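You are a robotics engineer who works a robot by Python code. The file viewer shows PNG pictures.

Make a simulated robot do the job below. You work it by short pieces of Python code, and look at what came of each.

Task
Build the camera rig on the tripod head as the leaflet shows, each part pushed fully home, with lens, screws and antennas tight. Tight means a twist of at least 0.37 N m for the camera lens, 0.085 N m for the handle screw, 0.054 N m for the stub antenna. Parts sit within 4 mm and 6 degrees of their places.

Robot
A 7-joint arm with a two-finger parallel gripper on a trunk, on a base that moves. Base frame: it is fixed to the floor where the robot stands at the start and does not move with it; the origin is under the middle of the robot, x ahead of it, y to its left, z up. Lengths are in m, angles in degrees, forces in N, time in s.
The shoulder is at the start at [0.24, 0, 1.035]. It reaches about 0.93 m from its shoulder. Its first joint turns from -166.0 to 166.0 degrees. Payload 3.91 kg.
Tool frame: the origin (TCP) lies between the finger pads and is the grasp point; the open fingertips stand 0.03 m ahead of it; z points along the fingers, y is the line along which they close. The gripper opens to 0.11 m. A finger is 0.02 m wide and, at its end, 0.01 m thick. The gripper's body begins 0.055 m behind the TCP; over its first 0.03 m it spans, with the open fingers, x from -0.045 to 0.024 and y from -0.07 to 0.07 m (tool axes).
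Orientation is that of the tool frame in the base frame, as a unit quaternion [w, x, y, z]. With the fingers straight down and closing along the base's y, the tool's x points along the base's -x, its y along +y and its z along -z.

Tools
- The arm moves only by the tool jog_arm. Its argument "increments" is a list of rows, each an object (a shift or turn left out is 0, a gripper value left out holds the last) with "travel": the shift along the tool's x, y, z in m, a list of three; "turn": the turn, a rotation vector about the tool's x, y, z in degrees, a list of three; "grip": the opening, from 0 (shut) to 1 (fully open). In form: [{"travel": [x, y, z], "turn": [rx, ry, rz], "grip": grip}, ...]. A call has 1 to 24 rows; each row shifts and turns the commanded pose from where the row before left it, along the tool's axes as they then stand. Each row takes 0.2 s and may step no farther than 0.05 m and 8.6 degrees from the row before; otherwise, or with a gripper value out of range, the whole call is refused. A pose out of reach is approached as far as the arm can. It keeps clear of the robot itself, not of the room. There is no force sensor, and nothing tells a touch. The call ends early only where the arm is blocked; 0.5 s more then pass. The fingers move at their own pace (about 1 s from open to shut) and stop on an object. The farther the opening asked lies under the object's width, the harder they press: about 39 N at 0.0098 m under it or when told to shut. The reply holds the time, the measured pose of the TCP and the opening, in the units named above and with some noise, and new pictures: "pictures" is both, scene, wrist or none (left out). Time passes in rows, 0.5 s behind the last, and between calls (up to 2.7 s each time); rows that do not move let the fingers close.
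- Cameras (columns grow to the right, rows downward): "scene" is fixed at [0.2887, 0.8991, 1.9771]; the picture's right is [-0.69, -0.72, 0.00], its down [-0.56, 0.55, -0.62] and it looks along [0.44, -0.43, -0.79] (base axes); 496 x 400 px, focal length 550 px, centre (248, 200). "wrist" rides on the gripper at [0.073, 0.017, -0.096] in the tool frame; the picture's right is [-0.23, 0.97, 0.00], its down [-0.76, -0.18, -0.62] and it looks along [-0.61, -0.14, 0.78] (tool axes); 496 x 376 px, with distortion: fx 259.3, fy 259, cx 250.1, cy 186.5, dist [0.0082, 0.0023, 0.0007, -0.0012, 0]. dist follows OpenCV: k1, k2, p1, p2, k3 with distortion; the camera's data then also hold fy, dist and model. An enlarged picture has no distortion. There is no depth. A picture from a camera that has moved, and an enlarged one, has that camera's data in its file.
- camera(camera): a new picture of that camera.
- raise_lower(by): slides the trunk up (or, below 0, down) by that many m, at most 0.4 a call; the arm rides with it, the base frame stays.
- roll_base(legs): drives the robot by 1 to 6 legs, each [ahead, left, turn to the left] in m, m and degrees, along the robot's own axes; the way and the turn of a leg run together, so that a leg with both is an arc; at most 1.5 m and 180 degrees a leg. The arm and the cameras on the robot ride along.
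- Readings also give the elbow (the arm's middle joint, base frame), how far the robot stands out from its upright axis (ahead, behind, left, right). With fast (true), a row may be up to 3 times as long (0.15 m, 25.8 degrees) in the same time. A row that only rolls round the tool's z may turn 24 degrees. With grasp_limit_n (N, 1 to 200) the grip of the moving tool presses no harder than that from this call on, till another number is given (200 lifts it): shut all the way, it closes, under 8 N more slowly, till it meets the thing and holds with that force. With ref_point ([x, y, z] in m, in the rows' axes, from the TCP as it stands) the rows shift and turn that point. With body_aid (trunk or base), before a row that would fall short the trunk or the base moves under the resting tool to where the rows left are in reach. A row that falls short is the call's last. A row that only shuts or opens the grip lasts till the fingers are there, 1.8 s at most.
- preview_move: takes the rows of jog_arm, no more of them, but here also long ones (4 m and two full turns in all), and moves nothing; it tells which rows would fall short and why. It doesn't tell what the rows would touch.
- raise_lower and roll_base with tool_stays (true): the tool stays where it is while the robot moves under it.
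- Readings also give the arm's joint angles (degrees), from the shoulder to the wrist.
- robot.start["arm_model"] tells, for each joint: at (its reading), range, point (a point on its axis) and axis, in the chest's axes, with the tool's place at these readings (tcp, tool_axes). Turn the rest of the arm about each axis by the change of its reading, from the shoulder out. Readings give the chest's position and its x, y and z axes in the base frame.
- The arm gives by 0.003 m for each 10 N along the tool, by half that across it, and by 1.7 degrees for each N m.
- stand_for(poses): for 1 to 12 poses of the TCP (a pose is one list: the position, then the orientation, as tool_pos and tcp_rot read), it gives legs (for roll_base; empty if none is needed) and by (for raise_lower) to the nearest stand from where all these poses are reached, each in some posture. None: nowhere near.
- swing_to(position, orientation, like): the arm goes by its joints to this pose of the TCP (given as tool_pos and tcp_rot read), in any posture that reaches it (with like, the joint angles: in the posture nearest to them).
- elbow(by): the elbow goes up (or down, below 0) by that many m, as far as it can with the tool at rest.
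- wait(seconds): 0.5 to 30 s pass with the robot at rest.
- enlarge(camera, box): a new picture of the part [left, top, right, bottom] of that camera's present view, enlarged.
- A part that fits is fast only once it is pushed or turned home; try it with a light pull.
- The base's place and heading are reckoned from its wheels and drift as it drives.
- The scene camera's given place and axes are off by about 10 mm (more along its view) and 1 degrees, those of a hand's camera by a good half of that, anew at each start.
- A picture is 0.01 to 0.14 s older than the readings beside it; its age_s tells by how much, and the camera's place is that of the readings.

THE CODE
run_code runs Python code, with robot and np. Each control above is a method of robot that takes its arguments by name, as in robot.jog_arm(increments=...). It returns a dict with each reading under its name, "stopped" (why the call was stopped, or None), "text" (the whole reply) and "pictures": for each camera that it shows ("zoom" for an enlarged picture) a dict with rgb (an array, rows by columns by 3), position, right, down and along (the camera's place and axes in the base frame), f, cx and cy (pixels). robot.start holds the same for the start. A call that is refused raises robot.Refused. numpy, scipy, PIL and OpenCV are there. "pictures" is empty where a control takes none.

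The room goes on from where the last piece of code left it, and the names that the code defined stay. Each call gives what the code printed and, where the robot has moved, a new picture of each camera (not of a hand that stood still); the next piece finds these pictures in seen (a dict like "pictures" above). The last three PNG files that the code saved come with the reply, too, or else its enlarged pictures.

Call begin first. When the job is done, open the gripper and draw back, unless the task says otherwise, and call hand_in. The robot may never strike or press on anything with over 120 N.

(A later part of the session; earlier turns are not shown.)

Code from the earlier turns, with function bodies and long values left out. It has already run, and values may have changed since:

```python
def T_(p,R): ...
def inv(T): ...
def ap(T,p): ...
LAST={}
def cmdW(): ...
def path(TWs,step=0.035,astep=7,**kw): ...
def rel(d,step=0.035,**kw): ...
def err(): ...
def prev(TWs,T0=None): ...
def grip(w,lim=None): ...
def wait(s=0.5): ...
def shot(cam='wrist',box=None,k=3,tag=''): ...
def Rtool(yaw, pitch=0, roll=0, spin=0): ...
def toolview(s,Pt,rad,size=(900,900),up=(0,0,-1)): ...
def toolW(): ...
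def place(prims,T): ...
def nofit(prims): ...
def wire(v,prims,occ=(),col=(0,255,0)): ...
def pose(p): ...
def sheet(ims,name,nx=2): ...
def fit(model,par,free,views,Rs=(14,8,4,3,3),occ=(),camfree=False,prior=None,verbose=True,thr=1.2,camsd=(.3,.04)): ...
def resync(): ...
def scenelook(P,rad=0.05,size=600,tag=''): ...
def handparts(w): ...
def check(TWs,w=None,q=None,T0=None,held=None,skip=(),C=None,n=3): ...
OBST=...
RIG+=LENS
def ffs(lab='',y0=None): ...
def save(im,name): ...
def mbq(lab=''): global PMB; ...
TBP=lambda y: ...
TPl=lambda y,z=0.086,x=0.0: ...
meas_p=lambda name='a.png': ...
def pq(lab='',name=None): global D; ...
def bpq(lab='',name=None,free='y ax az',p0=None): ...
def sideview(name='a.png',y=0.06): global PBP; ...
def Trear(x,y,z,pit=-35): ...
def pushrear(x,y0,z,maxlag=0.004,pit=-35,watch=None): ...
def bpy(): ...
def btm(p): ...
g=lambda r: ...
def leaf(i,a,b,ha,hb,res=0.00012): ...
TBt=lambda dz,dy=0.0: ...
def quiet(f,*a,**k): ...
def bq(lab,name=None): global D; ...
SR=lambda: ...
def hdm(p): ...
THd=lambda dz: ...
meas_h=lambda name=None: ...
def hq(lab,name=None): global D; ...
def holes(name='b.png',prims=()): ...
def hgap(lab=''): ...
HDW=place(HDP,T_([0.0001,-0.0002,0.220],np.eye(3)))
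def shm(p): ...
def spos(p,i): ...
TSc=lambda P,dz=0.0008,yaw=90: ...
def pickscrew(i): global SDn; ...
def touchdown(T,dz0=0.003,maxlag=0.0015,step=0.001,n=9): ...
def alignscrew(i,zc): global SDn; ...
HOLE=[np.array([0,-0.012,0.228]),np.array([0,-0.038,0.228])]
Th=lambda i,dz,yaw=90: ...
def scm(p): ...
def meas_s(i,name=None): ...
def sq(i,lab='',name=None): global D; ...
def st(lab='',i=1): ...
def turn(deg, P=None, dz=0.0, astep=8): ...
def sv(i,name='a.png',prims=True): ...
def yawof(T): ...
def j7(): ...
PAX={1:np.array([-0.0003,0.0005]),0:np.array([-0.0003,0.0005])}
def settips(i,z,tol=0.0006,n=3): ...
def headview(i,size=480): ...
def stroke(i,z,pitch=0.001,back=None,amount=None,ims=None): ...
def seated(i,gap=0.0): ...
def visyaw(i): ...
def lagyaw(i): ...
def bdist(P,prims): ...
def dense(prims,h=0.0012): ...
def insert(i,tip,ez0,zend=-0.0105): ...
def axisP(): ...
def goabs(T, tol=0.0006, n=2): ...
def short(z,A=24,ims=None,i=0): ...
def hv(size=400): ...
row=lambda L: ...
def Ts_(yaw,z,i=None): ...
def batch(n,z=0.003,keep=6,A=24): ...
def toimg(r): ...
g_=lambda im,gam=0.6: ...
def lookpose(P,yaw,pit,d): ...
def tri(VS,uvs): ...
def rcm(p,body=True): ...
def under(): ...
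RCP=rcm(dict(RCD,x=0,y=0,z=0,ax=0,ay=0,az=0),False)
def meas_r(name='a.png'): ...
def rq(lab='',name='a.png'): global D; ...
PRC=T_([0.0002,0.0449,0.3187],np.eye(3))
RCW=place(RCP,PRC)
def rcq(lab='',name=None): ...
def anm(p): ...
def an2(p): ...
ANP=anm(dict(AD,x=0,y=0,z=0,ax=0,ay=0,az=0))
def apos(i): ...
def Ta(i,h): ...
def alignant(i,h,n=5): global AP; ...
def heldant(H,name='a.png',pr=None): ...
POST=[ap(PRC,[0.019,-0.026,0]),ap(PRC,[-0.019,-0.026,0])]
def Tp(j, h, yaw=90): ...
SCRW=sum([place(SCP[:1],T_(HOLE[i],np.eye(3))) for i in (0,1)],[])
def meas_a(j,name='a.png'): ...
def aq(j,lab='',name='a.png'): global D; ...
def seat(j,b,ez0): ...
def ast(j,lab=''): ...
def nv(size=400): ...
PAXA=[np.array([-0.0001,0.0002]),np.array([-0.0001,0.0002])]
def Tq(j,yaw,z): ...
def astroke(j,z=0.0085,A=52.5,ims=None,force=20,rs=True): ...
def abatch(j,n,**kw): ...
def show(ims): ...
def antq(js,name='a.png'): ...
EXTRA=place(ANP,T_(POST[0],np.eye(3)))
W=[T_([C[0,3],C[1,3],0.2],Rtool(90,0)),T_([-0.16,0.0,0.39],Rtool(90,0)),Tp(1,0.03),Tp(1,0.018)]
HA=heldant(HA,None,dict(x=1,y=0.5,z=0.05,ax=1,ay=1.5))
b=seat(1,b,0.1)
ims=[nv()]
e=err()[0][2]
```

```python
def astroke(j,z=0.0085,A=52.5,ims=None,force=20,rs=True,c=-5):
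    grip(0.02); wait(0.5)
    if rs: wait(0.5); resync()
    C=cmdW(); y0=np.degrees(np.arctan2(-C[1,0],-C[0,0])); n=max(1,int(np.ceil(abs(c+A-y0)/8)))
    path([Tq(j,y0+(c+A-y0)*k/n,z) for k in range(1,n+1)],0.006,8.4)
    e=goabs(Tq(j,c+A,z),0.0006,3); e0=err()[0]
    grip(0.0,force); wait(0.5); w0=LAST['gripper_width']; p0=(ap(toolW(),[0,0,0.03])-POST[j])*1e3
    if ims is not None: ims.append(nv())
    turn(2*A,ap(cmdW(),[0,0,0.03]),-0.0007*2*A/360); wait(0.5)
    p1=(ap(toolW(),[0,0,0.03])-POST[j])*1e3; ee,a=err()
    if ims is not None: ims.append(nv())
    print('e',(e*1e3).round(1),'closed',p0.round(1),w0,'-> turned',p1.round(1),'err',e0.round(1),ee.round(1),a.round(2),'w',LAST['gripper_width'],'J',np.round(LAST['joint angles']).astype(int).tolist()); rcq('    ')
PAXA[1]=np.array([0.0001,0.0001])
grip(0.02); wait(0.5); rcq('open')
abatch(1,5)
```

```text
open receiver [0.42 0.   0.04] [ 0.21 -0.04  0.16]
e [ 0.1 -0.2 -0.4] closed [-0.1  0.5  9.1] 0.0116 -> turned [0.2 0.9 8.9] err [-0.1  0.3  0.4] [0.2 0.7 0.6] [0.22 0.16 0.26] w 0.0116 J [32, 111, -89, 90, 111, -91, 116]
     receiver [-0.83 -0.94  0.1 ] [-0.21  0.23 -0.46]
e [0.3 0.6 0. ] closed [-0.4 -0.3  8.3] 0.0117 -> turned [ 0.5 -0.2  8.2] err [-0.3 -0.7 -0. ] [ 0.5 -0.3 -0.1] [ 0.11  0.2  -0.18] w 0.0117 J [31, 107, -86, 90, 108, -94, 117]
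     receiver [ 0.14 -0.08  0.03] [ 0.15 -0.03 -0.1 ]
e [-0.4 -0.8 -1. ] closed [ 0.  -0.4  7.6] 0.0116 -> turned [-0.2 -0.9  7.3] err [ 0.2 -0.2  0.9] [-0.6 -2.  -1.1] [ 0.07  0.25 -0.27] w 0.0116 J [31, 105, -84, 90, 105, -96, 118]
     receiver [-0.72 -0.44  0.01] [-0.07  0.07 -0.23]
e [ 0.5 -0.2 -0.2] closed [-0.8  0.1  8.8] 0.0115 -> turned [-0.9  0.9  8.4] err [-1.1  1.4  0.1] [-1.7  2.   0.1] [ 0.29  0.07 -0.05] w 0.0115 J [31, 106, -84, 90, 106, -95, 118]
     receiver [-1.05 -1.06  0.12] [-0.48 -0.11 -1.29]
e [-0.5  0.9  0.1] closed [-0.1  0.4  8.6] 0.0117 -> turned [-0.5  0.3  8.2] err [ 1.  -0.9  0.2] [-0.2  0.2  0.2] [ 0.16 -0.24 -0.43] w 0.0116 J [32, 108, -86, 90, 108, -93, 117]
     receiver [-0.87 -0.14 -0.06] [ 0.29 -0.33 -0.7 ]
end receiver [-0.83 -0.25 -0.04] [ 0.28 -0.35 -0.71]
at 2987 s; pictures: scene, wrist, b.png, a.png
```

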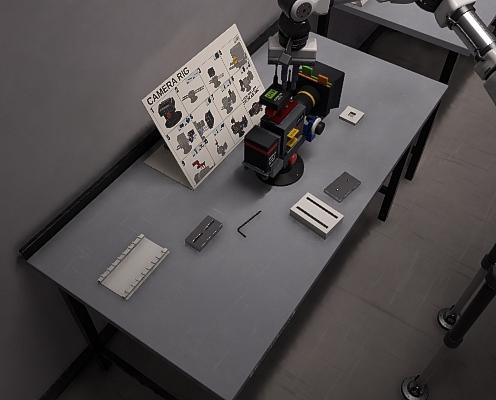

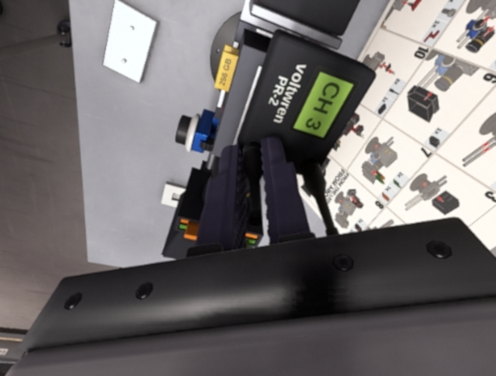

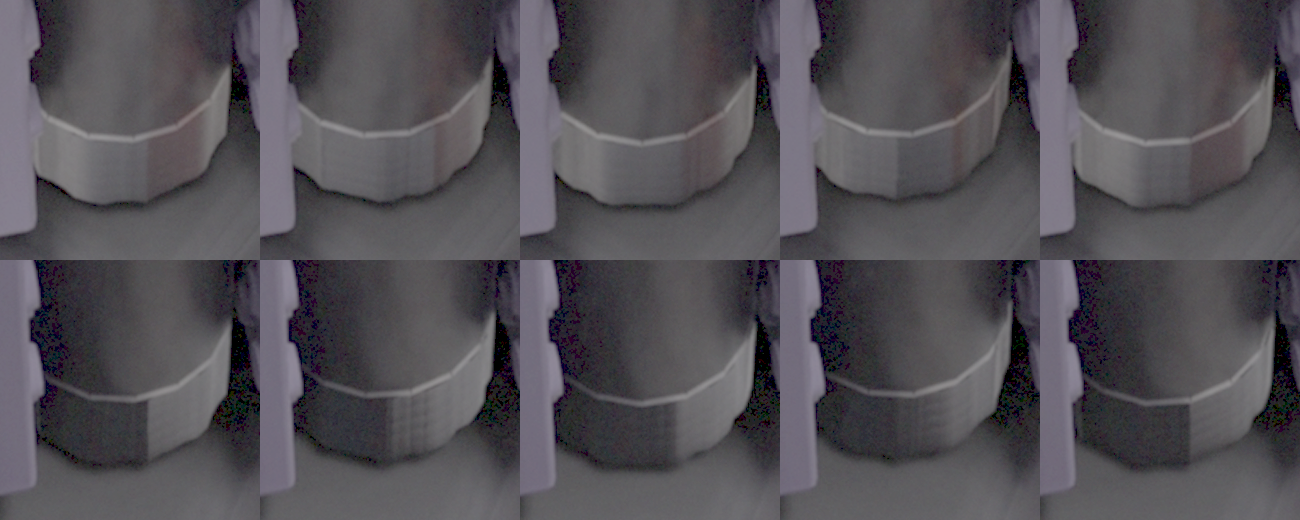

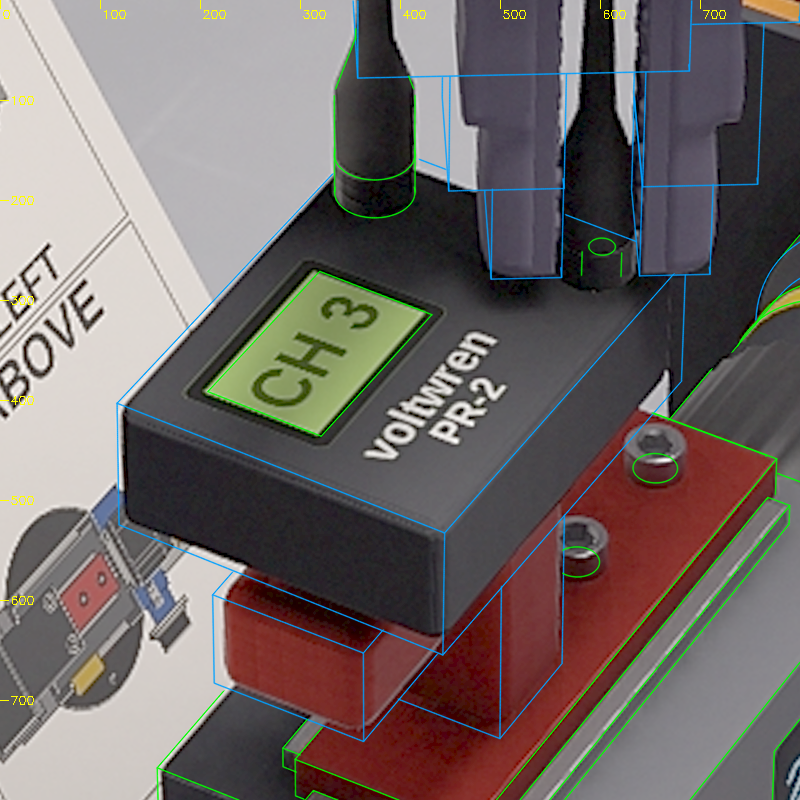

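```python
def rcq(lab='',name=None):
    vs=scenelook((0,0.045,0.315),0.065,860); hand=nofit(place([q for n in handparts(LAST['gripper_width']).values() for q in n],toolW()))
    own=RCP[:2]+place(rcq.extra,inv(PRC))
    m=lambda p: place(place(own,PRC@pose(p))+HDW+SCRW+RIG+hand,T_([p['sx'],p['sy'],p['sz']],np.eye(3)))
    p=fit(m,dict(x=0,y=0,z=0,ax=0,ay=0,az=0,sx=0,sy=0,sz=0),'x y z ax ay az sx sy sz',[vs],Rs=(6,4,3,3),prior=dict(x=.7,y=.7,z=.3,ax=1,ay=1,az=1,sx=.3,sy=.3,sz=.3),verbose=False)
    print(lab,'receiver',np.round([p['x']*1e3,p['y']*1e3,p['z']*1e3],2),np.round([p['ax'],p['ay'],p['az']],2)); rcq.v=vs
    if name: save(vs.draw(0.5,wire(vs,m(p))),name)
rcq.extra=EXTRA; rcq('now')
abatch(1,6)
```

```text
now receiver [ 0.3  -0.55  0.15] [-0.44  0.05 -0.1 ]
e [ 1.9 -0.  -0.2] closed [-1.6  0.   8.7] 0.0113 -> turned [-0.9  1.   9.1] err [-0.8  0.4 -0.6] [0.  1.2 0.1] [ 0.16 -0.12 -0.16] w 0.0113 J [32, 107, -86, 90, 108, -94, 117]
     receiver [ 0.32 -0.53  0.15] [-0.32  0.01 -0.06]
e [ 1.2 -0.5  0.3] closed [-0.9 -0.2  8.3] 0.0114 -> turned [-0.8  1.   8.1] err [-1.4 -0.   1.1] [-1.   0.3  1.2] [0.12 0.29 0.06] w 0.0114 J [31, 106, -85, 90, 107, -95, 117]
     receiver [ 0.29 -0.51  0.14] [-0.6   0.28 -0.09]
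e [ 0.5 -0.4 -0.1] closed [-0.1  0.4  8.8] 0.0111 -> turned [-0.1 -0.4  8. ] err [-0.3 -0.6  0.3] [-0.1 -1.5 -0.2] [-0.09 -0.15 -0.25] w 0.0111 J [32, 108, -87, 90, 108, -93, 117]
     receiver [ 0.28 -0.53  0.14] [-0.48  0.1  -0.1 ]
e [0.8 0.  1. ] closed [-0.5 -0.   7.7] 0.0117 -> turned [-0.1  0.8  7.6] err [-0.6  0.7 -1. ] [-0.2  1.4 -0.8] [ 0.07 -0.16 -0.22] w 0.0113 J [31, 105, -84, 90, 105, -96, 118]
     receiver [ 0.28 -0.53  0.14] [-0.5   0.13 -0.11]
e [-0.4 -0.1  0.4] closed [-0.2  0.5  7.7] 0.0113 -> turned [-0.4  0.3  8. ] err [ 0.3  0.1 -0.4] [-0.5  0.2 -0.3] [ 0.02  0.02 -0.02] w 0.0113 J [31, 106, -85, 90, 107, -95, 117]
     receiver [ 0.3  -0.52  0.14] [-0.49  0.13 -0.08]
e [ 0.2  0.4 -0.2] closed [-0.5  0.   8.7] 0.0112 -> turned [ 0.3 -0.1  8.2] err [-0.2 -0.4  0.2] [ 0.2 -0.2 -0.1] [-0.06 -0.05  0.12] w 0.0112 J [32, 108, -86, 90, 108, -94, 117]
     receiver [ 0.28 -0.52  0.14] [-0.51  0.18 -0.1 ]
end receiver [ 0.3  -0.53  0.14] [-0.42  0.21 -0.09]
at 3070 s; pictures: scene, wrist, b.png, a.png
```

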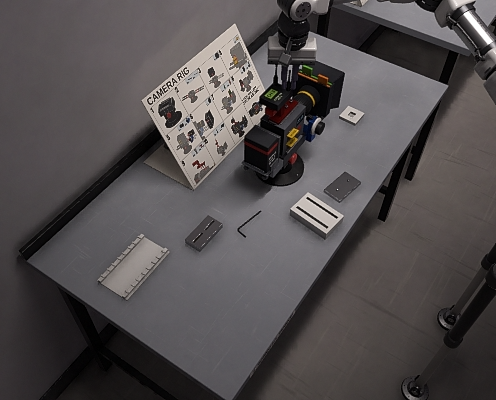

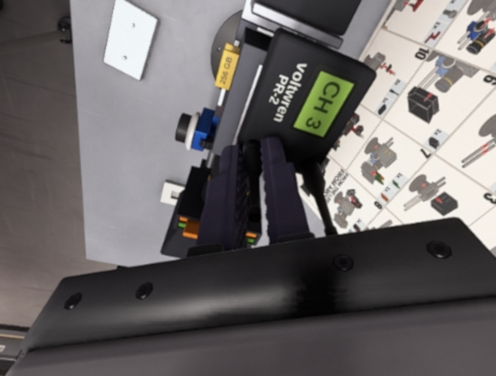

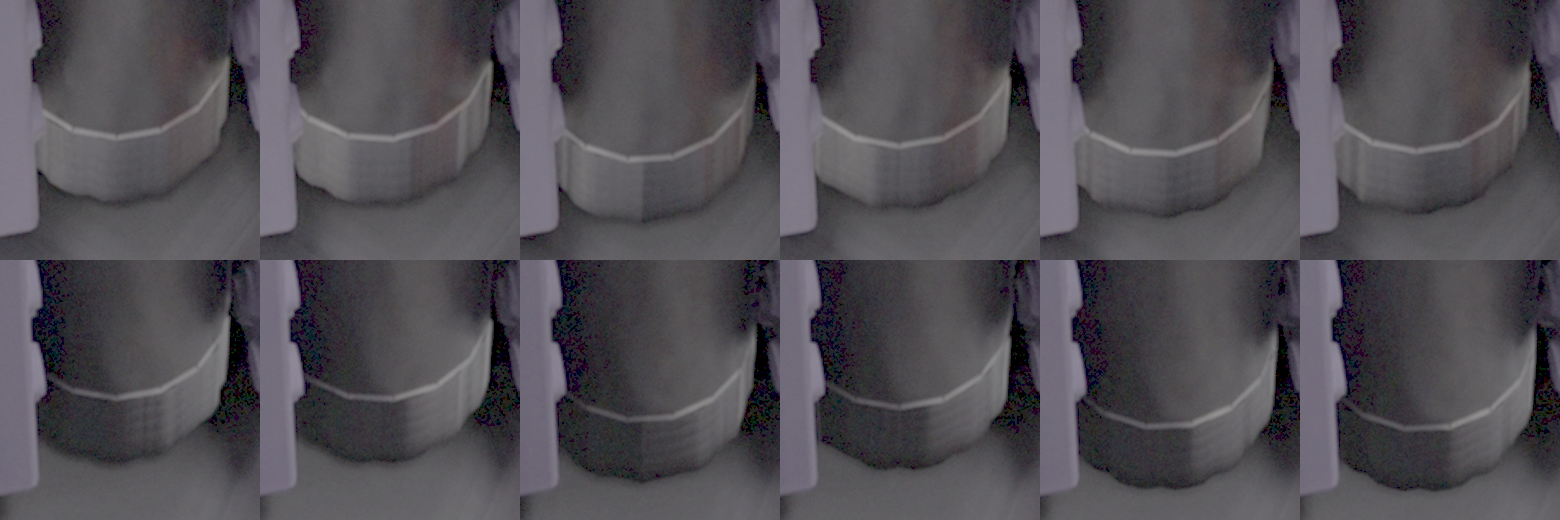

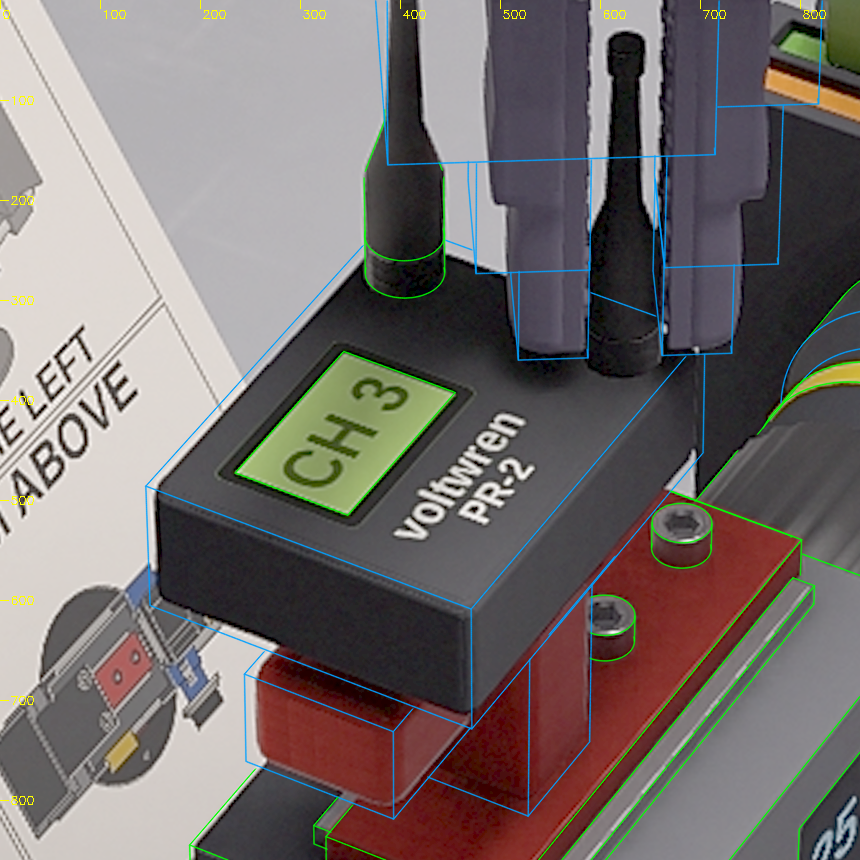

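```python
ims=[]
for k in range(2): astroke(1,ims=ims,z=0.0085)
for k in range(4): astroke(1,ims=ims,z=0.0085,A=7.5,c=15)
show(ims)
```

```text
e [-0.4 -0.1  0.3] closed [0.  0.6 8.1] 0.011 -> turned [ 0.5 -0.5  8.4] err [ 0.3  0.1 -0.3] [ 0.4 -0.5  0.1] [-0.07 -0.05  0.25] w 0.011 J [31, 105, -83, 90, 105, -96, 117]
     receiver [ 0.32 -0.54  0.15] [-0.43  0.1  -0.07]
e [0.3 0.4 0.7] closed [-0.8  0.5  8. ] 0.0114 -> turned [ 1.3 -0.3  7.6] err [-0.2  0.5 -0.8] [ 1.2  0.6 -0.8] [ 0.13 -0.02  0.25] w 0.0114 J [31, 105, -84, 90, 105, -96, 117]
     receiver [ 0.32 -0.57  0.15] [-0.5   0.19 -0.1 ]
e [-0.6 -0.3  0. ] closed [0.5 0.7 8.5] 0.0113 -> turned [-0.4  0.6  9.3] err [ 0.3  0.2 -0.5] [-0.8  0.4  0.4] [0.08 0.01 0.18] w 0.0113 J [30, 100, -78, 90, 100, -101, 54]
     receiver [ 0.39 -0.63  0.18] [-0.43 -0.08 -0.09]
e [-0.1  0.2  0.8] closed [-0.   1.3  8.1] 0.0114 -> turned [-1.   0.3  8. ] err [ 0.8  0.  -1.6] [-0.3  0.4 -1.3] [0.11 0.07 0.22] w 0.0114 J [31, 101, -79, 90, 101, -101, 53]
     receiver [ 0.41 -0.65  0.19] [-0.39  0.   -0.11]
e [ 0.3 -0.7 -1.2] closed [-0.2  0.8  9.9] 0.0111 -> turned [0.2 0.7 9.5] err [-1.5  0.9  0.7] [-1.2  0.8  0.5] [ 0.06 -0.07  0.11] w 0.0111 J [30, 101, -79, 90, 101, -100, 53]
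     receiver [ 0.39 -0.64  0.18] [-0.41 -0.07 -0.09]
e [-0.4  0.1  0.6] closed [0.5 0.9 8.8] 0.0113 -> turned [1.2 0.2 8.2] err [-0.3 -0.4 -0.2] [ 0.3 -0.2  0.1] [ 0.04 -0.24  0.12] w 0.0113 J [30, 101, -79, 90, 101, -100, 54]
     receiver [ 0.37 -0.61  0.17] [-0.38 -0.04 -0.11]
at 3135 s; pictures: scene, wrist, b.png
```

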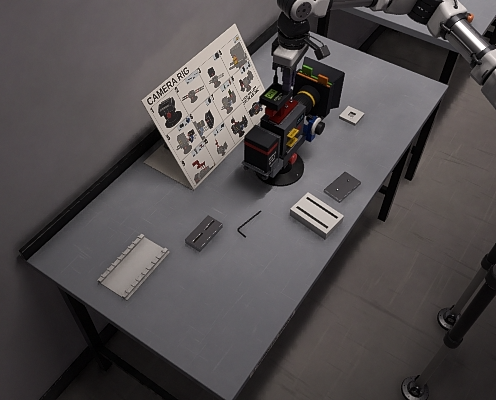

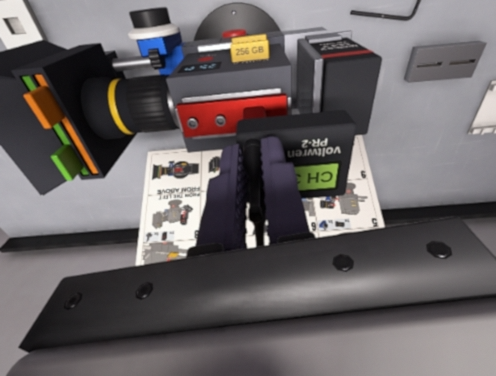

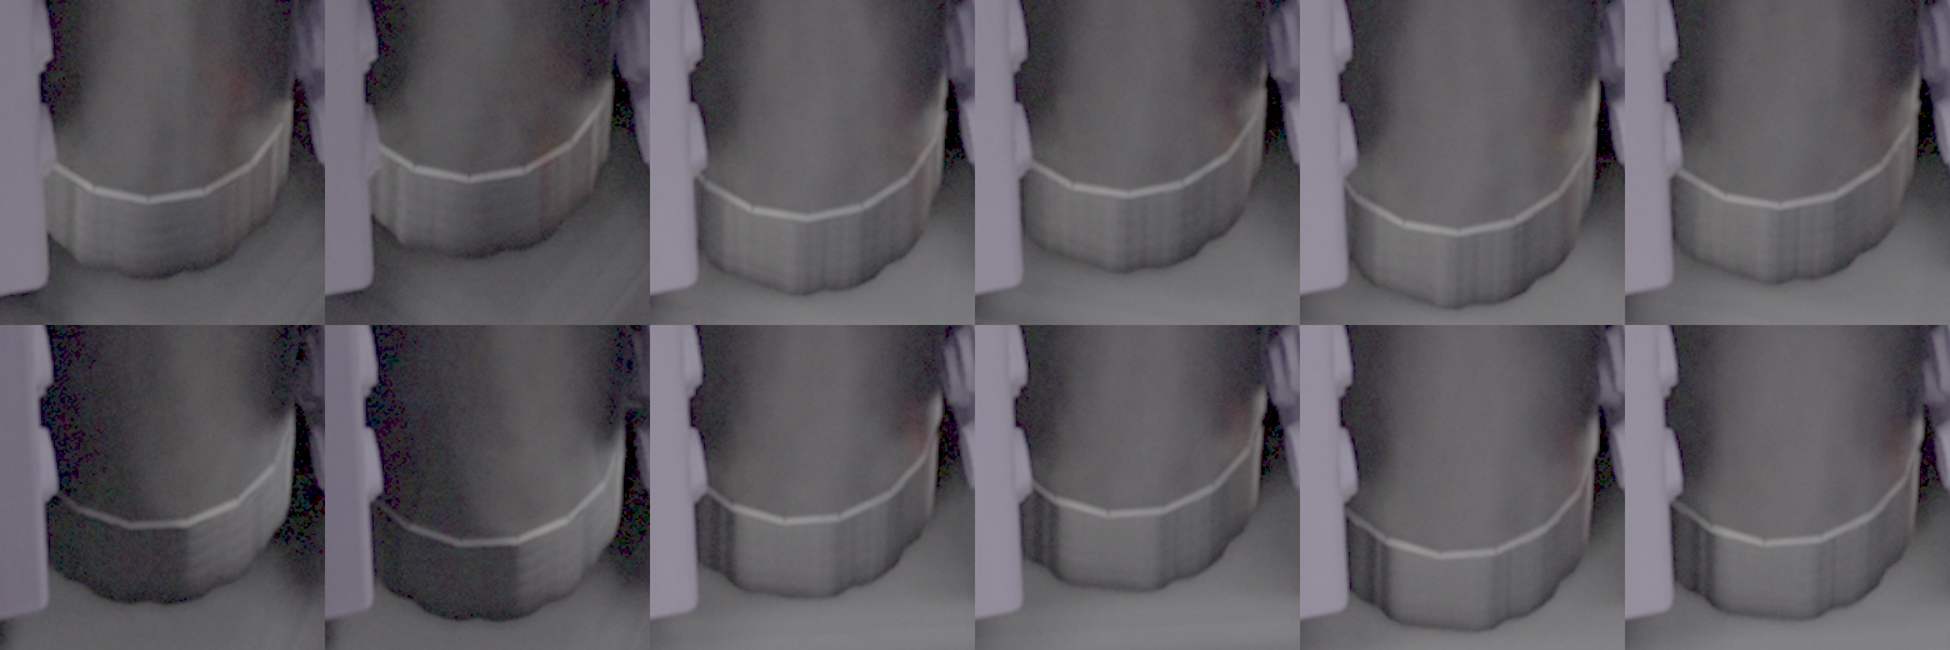

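```python
def ylag(): return err()[1][2]
def lagtest(Tfun,c,A,force,wopen,n=3,axis=(0,0,0.03),closed=(1,0)):
    out={0:[],1:[]}
    for k in range(n):
        for cl in closed:
            grip(wopen); path([Tfun(c+A*u) for u in (-0.3,0.4,1)],0.006,8.4); wait(0.5)
            if cl: grip(0.0,force); wait(0.5)
            l0=ylag(); P=ap(cmdW(),axis)
            turn(2*A,P,0,astep=2.0); L=[ylag()]
            for t in (0.5,1.0,2.0): wait(t); L.append(ylag())
            grip(wopen); L.append(ylag()); out[cl].append([l0]+L)
            print('closed' if cl else 'free  ','before %.2f | after 0, .5, 1.5, 3.5 s:'%l0,np.round(L[:4],2),'| opened %.2f'%L[4])
    return out
grip(0.02); wait(0.5); wait(0.5); resync()
o=lagtest(lambda y: Tq(1,y,0.0085),15,7,20,0.02,n=4)
for cl in (1,0): print(cl,np.mean(o[cl],0).round(3),np.std(o[cl],0).round(3))
rcq()
```

```text
closed before 0.16 | after 0, .5, 1.5, 3.5 s: [0.33 0.33 0.3  0.28] | opened -0.17
free   before 0.16 | after 0, .5, 1.5, 3.5 s: [-0.01 -0.04 -0.04 -0.04] | opened -0.04
closed before -0.01 | after 0, .5, 1.5, 3.5 s: [0.35 0.26 0.23 0.12] | opened 0.13
free   before 0.13 | after 0, .5, 1.5, 3.5 s: [-0.09 -0.09 -0.09 -0.09] | opened -0.09
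closed before 0.08 | after 0, .5, 1.5, 3.5 s: [0.2  0.19 0.18 0.2 ] | opened 0.09
free   before -0.31 | after 0, .5, 1.5, 3.5 s: [0.12 0.21 0.22 0.22] | opened 0.22
closed before 0.15 | after 0, .5, 1.5, 3.5 s: [0.22 0.13 0.12 0.08] | opened 0.09
free   before -0.05 | after 0, .5, 1.5, 3.5 s: [0.28 0.26 0.29 0.29] | opened 0.29
1 [0.094 0.274 0.226 0.205 0.173 0.036] [0.066 0.065 0.075 0.064 0.077 0.12 ]
0 [-0.018  0.073  0.086  0.097  0.097  0.097] [0.186 0.14  0.152 0.161 0.161 0.161]
 receiver [ 0.42 -0.66  0.19] [-0.37 -0.05 -0.12]
at 3205 s; pictures: scene, wrist, 10751_zoom.png
```

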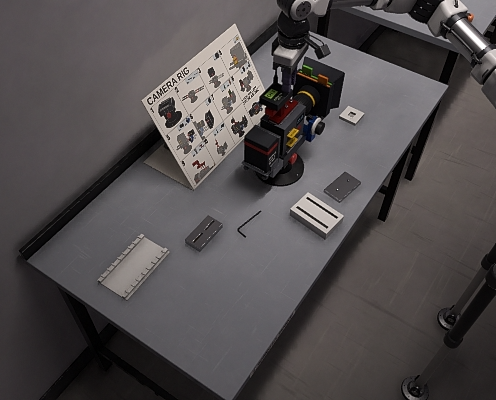

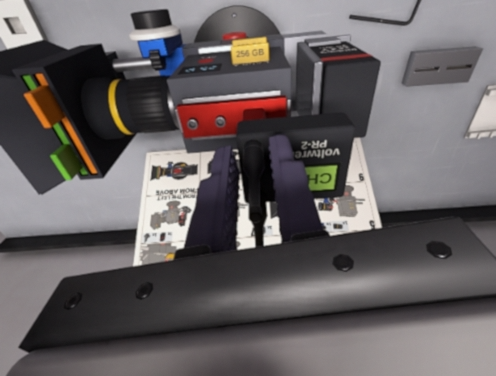

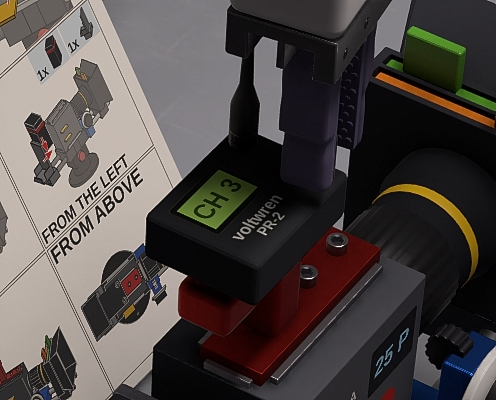

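```python
grip(0.026); wait(0.5); wait(0.5); resync(); path([Tq(1,8,0.012),Tq(1,8,0.04),Tq(1,8,0.08)],0.01); wait(0.5)
EXTRA=sum([place(ANP,T_(POST[j],np.eye(3))) for j in (0,1)],[]); OBST['antB']=place(ANP,T_(POST[1],np.eye(3))); rcq.extra=EXTRA
path([T_([-0.01,0.0,0.435],Rtool(50,0)),T_([0,0.005,0.435],Rtool(90,0))]); wait(0.5); wait(0.5)
p=antq([0,1]); rcq()
OFFX=0.002
def Tt_(yaw,z,pit=4,i=1):
    R=Rtool(yaw,pit); return T_(HOLE[i]+np.r_[PAX[i],z]-R@np.array([-OFFX,0,0.03]),R)
OB0=dict(OBST); 
W=[T_([0,-0.05,0.435],Rtool(90,4)),Tt_(90,0.12),Tt_(90,0.02),Tt_(90,0.003),Tt_(97,0.003),Tt_(83,0.003)]
print(prev(W)); check(W,0.016,skip=('screw1','handle','body'))
```

```text
fit n [393, 506] med px 1.21 h0=0.34(0.06) h1=0.37(0.06)
 receiver [ 0.37 -0.59  0.15] [-0.19 -0.03 -0.09]
every row is in reach
  -> [ 0.    -0.05   0.435] [37, 104, -73, 83, 106, -105, -39] margin 9 | fingers-antB 32; fingers-antA 32; arm-antB 150
  -> [-0.    -0.042  0.378] [37, 100, -76, 88, 102, -101, -37] margin 11 | fingers-antB 42; fingers-antA 42; fingers-receiver 49
  -> [-0.    -0.042  0.278] [39, 93, -83, 93, 95, -94, -36] margin 16 | body-antA 12; body-antB 12; fingers-screw0 21
  -> [-0.    -0.042  0.261] [39, 91, -84, 93, 94, -92, -36] margin 23 | body-antA 12; body-antB 12; fingers-screw0 14
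  -> [ 0.    -0.042  0.261] [39, 91, -84, 93, 94, -93, -43] margin 22 | body-antA 9; body-antB 12; fingers-screw0 13
  -> [-0.001 -0.042  0.261] [40, 91, -85, 94, 94, -92, -29] margin 23 | body-antB 9; body-antA 11; fingers-screw0 13
at 3214 s; pictures: scene, wrist, a.png
```

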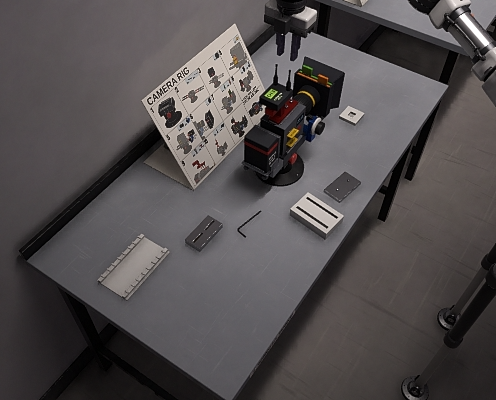

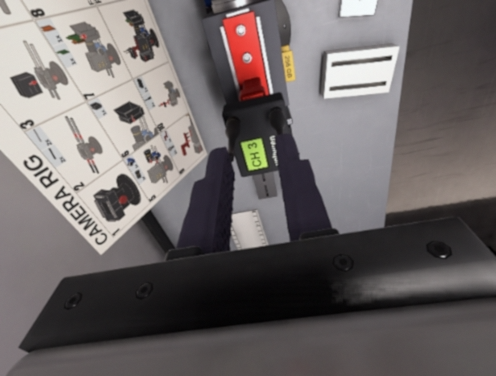

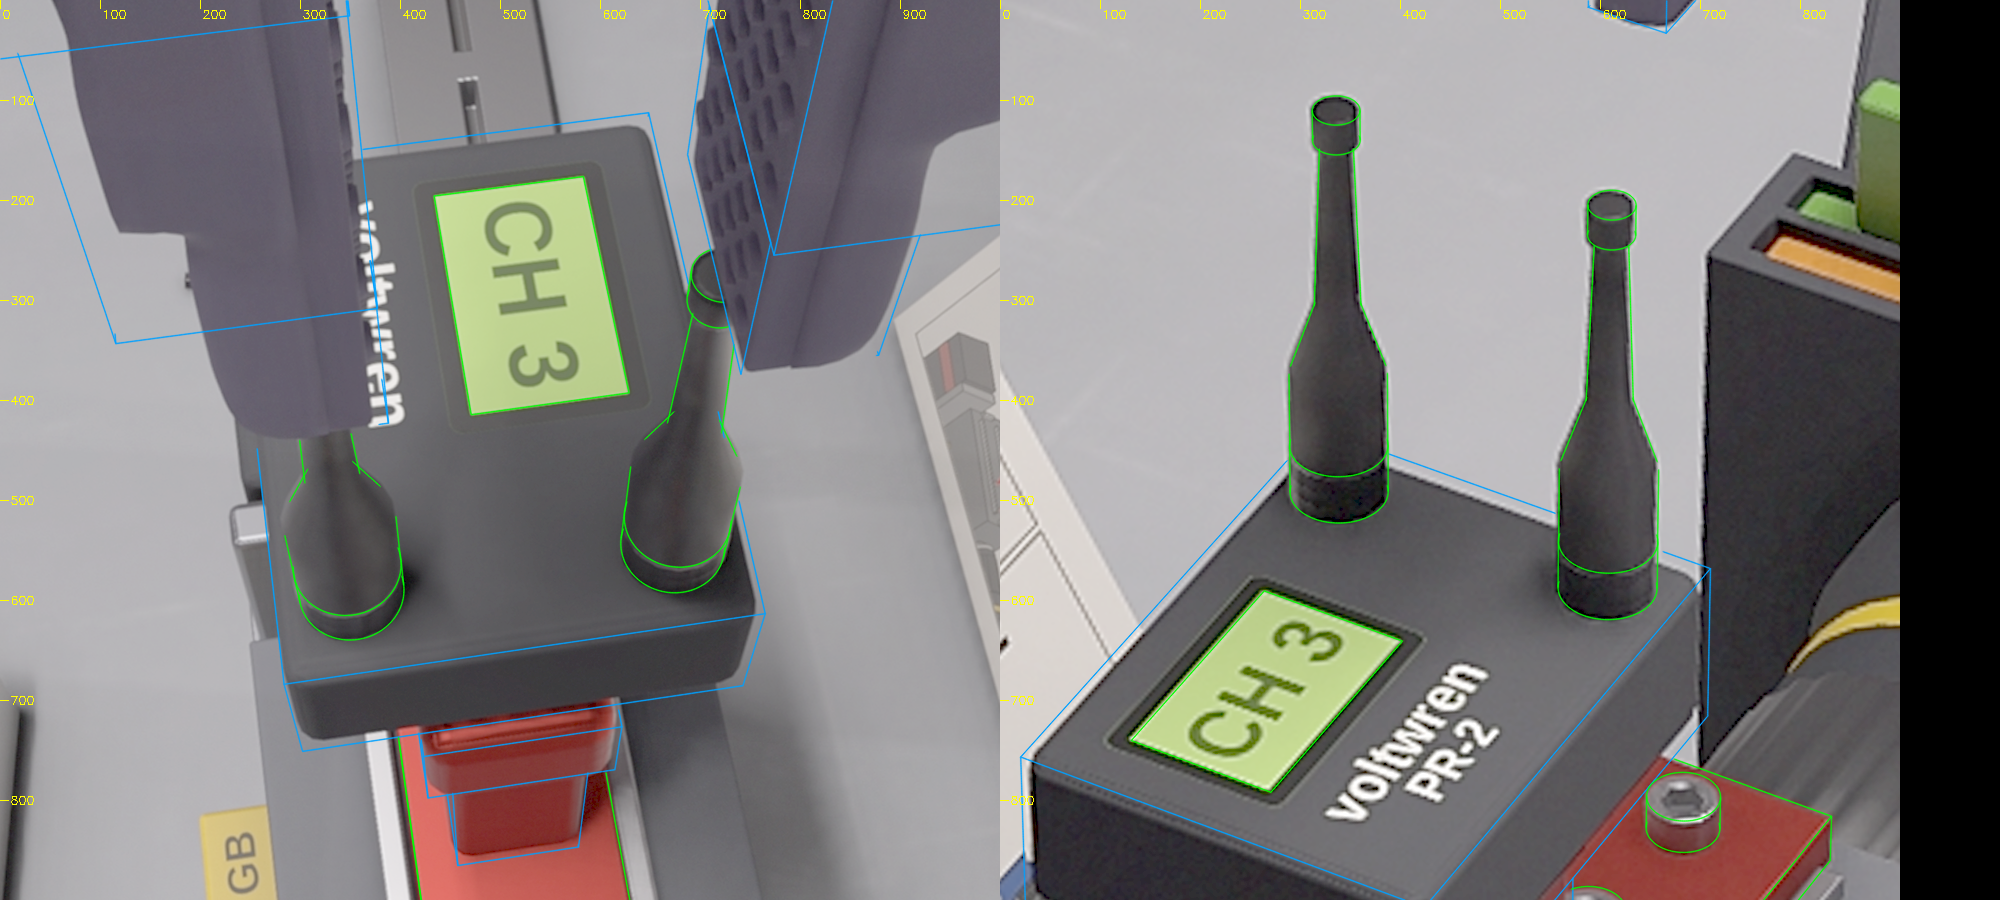

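```python
grip(0.018); path(W[:2],0.02); wait(0.5); wait(0.5); resync(); path([Tt_(90,0.03)],0.01); wait(0.5)
vs=scenelook((0,-0.01,0.35),0.085,900); hand=place([q for n in handparts(LAST['gripper_width']).values() for q in n],toolW())
sheet([vs.draw(0.5),vs.draw(0.5,wire(vs,nofit(hand)+RCW+EXTRA))],'a.png'); print(err())
```

```text
(array([ 0.7686,  0.3984, -0.711 ]), array([-0.0241,  0.2052,  0.0786]))
at 3220 s; pictures: scene, wrist, a.png
```

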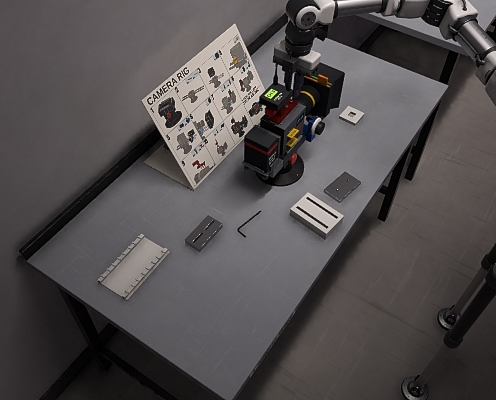

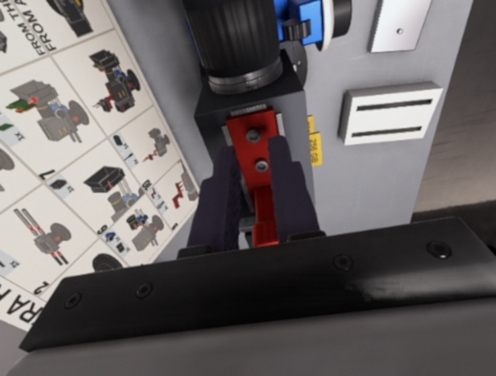

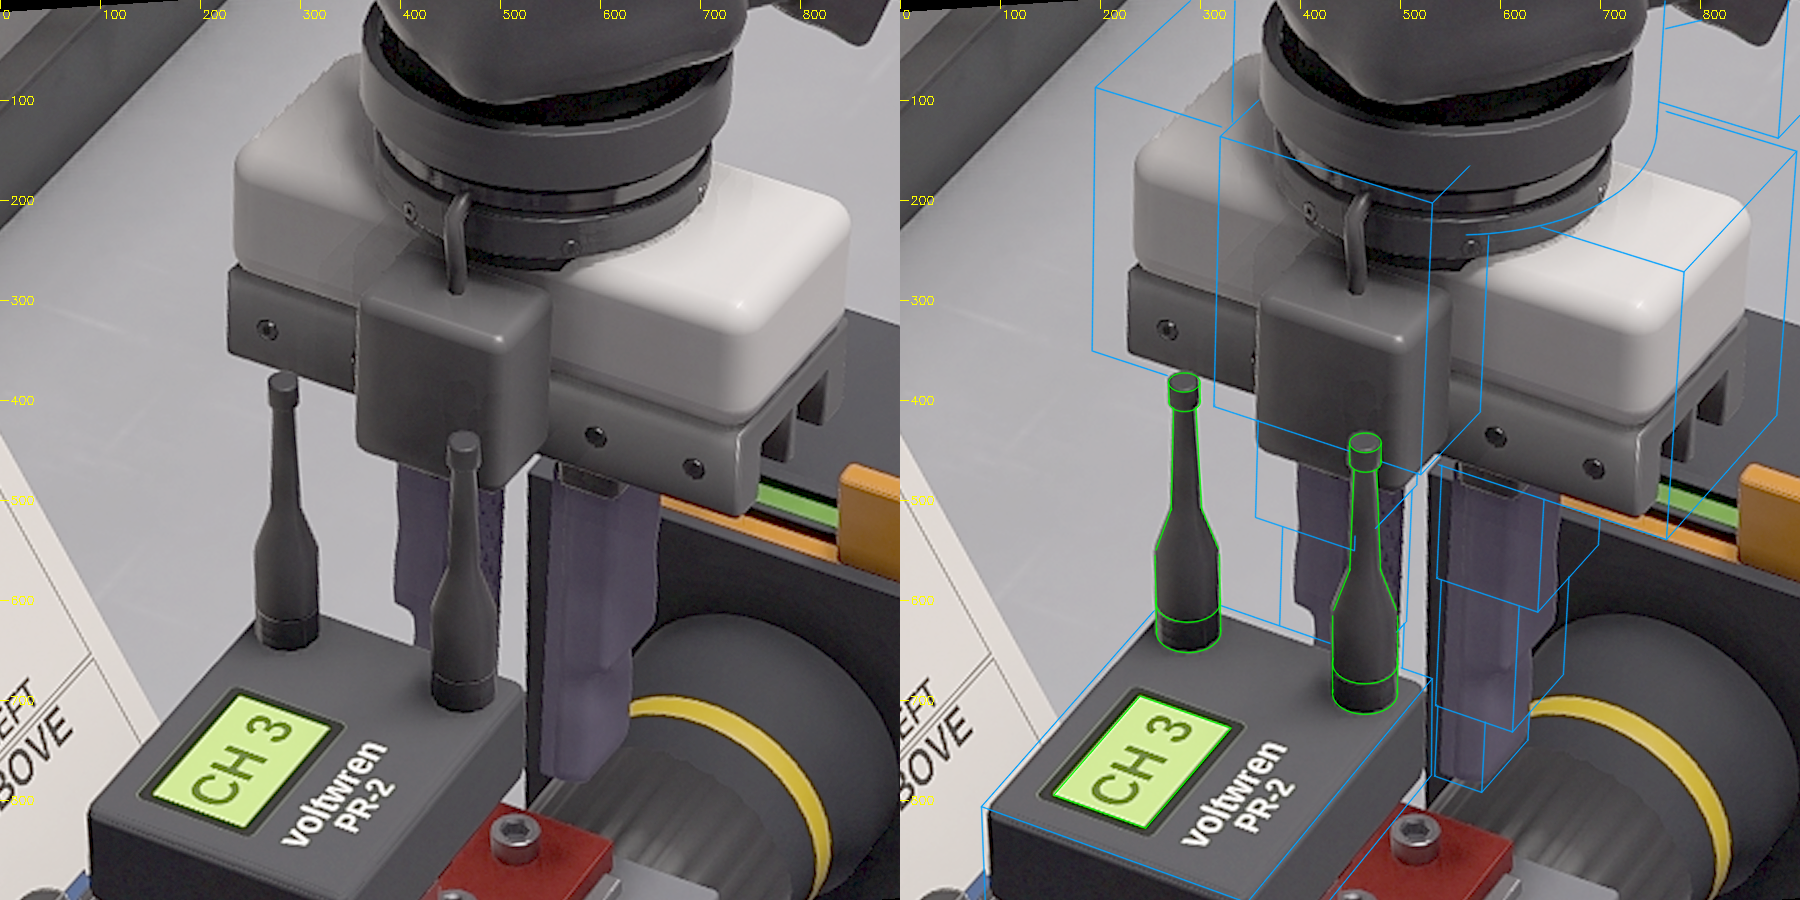

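```python
path([Tt_(90,0.012)],0.006); wait(0.5); print(goabs(Tt_(90,0.0032))*1e3)
s=shot('wrist',box=[215,115,290,190],k=6); v,T=toolview(s,(-OFFX,0,0.027),0.016,(700,700)); save(v.draw(0.4,wire(v,SCRW)),'a.png')
def lagtest2(Tfun,c,A,force,wopen,n,axis):
    out=[]
    for k in range(n):
        grip(wopen); path([Tfun(c+A*u) for u in (0,1)],0.006,8.4); wait(0.5)
        e=ap(Tfun(c+A),[0,0,0.03])-ap(toolW(),[0,0,0.03])
        if np.abs(e).max()>0.0008: rel(0.7*e,0.003); wait(0.5)
        grip(0.0,force); wait(0.5); w0=LAST['gripper_width']; z=(ap(toolW(),axis)-HOLE[1])[2]
        l0=ylag(); P=ap(cmdW(),axis)
        turn(2*A,P,0,astep=2.0); L=[ylag()]
        for t in (0.5,1.0): wait(t); L.append(ylag())
        grip(wopen); wait(0.5); L.append(ylag()); out.append([l0]+L)
        print('z %.1f w %.4f before %.2f | after 0, .5, 1.5 s:'%(z*1e3,w0,l0),np.round(L[:3],2),'| opened %.2f'%L[3],' spring-back %.2f'%(L[0]-L[3]))
    return np.array(out)
```

```text
[-0.9315  0.2844  1.2854]
at 3225 s; pictures: scene, wrist, a.png
```

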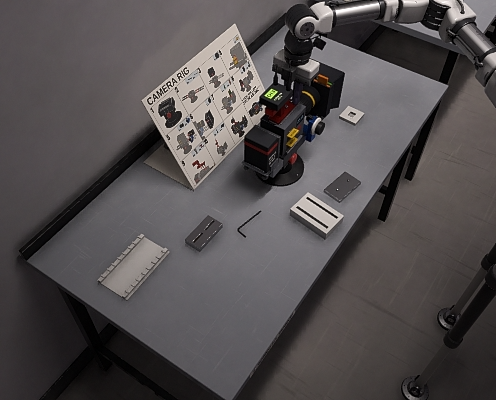

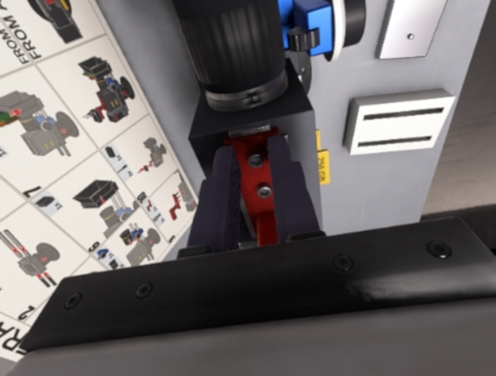

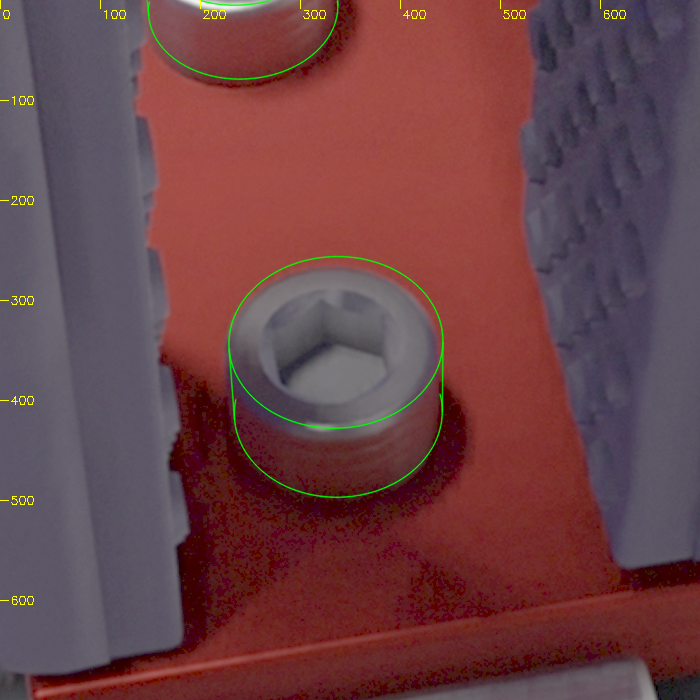

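```python
PAX[1]=np.array([-0.0002,0.0001]); wait(0.5); resync()
o=lagtest2(lambda y: Tt_(y,0.0028),90,6,200,0.016,8,(-OFFX,0,0.03))
print(o.mean(0).round(3),o.std(0).round(3)); sb=o[:,1]-o[:,4]; print('spring-back',sb.mean().round(3),'+-',(sb.std()/np.sqrt(len(sb))).round(3),'-> N m',(sb.mean()/1.7).round(3))
s=shot('wrist',box=[215,115,290,190],k=6); v,T=toolview(s,(-OFFX,0,0.027),0.016,(700,700)); save(v.draw(0.4),'a.png'); rcq()
```

```text
z 3.1 w 0.0077 before -0.21 | after 0, .5, 1.5 s: [0.64 0.13 0.13] | opened 0.13  spring-back 0.52
z 3.8 w 0.0076 before -0.27 | after 0, .5, 1.5 s: [0.46 0.25 0.26] | opened -0.34  spring-back 0.79
z 2.3 w 0.0081 before -0.11 | after 0, .5, 1.5 s: [ 0.08 -0.08 -0.12] | opened -0.08  spring-back 0.15
z 3.3 w 0.0079 before -0.24 | after 0, .5, 1.5 s: [0.4  0.08 0.07] | opened 0.04  spring-back 0.36
z 2.6 w 0.0081 before -0.36 | after 0, .5, 1.5 s: [-0.01 -0.19 -0.19] | opened -0.15  spring-back 0.15
z 3.2 w 0.0079 before -0.15 | after 0, .5, 1.5 s: [0.2  0.03 0.02] | opened -0.06  spring-back 0.26
z 2.2 w 0.0077 before -0.26 | after 0, .5, 1.5 s: [ 0.33 -0.02 -0.02] | opened 0.04  spring-back 0.30
z 2.4 w 0.0080 before -0.32 | after 0, .5, 1.5 s: [ 0.22 -0.03 -0.04] | opened -0.08  spring-back 0.30
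[-0.239  0.289  0.018  0.013 -0.063] [0.077 0.198 0.127 0.132 0.132]
spring-back 0.353 +- 0.07 -> N m 0.207
 receiver [ 0.23 -0.54  0.19] [-0.01  0.02  0.03]
at 3288 s; pictures: scene, wrist, a.png
```

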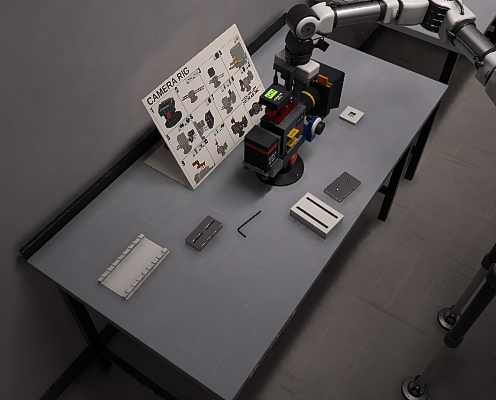

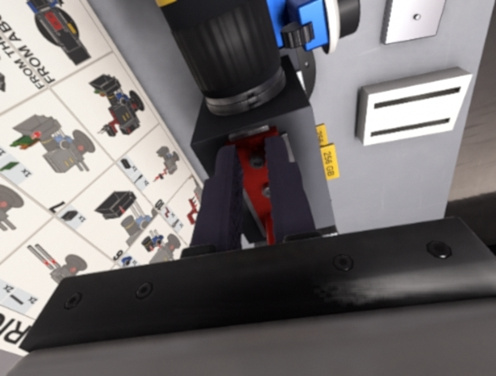

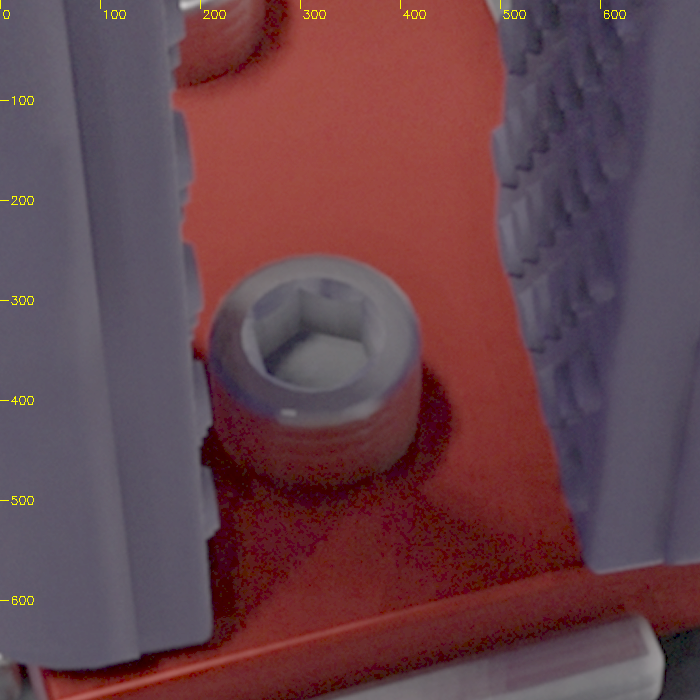

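```python
grip(0.02,200); wait(0.5); path([Tt_(90,0.006),Tt_(90,0.03),Tt_(90,0.12)],0.008,8.4); wait(0.5)
W=[T_([-0.01,-0.06,0.43],Rtool(90,2)),T_([-0.14,-0.06,0.42],Rtool(45,5)),T_([-0.19,-0.04,0.34],Rtool(0,15))]
ok=prev(W); print(ok); c=check(W,0.02)
if ok.startswith('every') and c>0.02:
    path(W); wait(0.5); grip(0.11); wait(0.5); resync()
    mbq('matte'); ffs('ff'); rcq('rc')
    vs=scenelook((0,-0.03,0.19),0.23,1500); save(vs.draw(0.5),'a.png')
    save(mbq.v.draw(0.5,wire(mbq.v,mbq.m)),'b.png')
```

```text
every row is in reach
  -> [-0.01 -0.06  0.43] [39, 107, -75, 86, 107, -104, -39] margin 11 | fingers-antB 52; fingers-antA 52; fingers-receiver 65
  -> [-0.14 -0.06  0.42] [56, 111, -69, 116, 116, -93, 20] margin 12 | fingers-antB 69; fingers-antA 74; arm-antB 157
  -> [-0.19 -0.04  0.34] [60, 118, -77, 137, 104, -75, 80] margin 6 | arm-antB 181; arm-receiver 209; arm-antA 209
matte near [   0.46 -173.17   -0.26] far [   0.46 -173.13   -0.22] ang [-0.22 -0.04  0.03] | tip [-170.2  -39.7  315. ] err [0. 0. 0.]
ff FF y -78.33 ay -0.75 | tool y -39.7 lag 0.0 w 0.1095
rc receiver [ 0.34 -0.54  0.15] [-0.07  0.05 -0.1 ]
at 3299 s; pictures: scene, wrist, a.png, b.png
```

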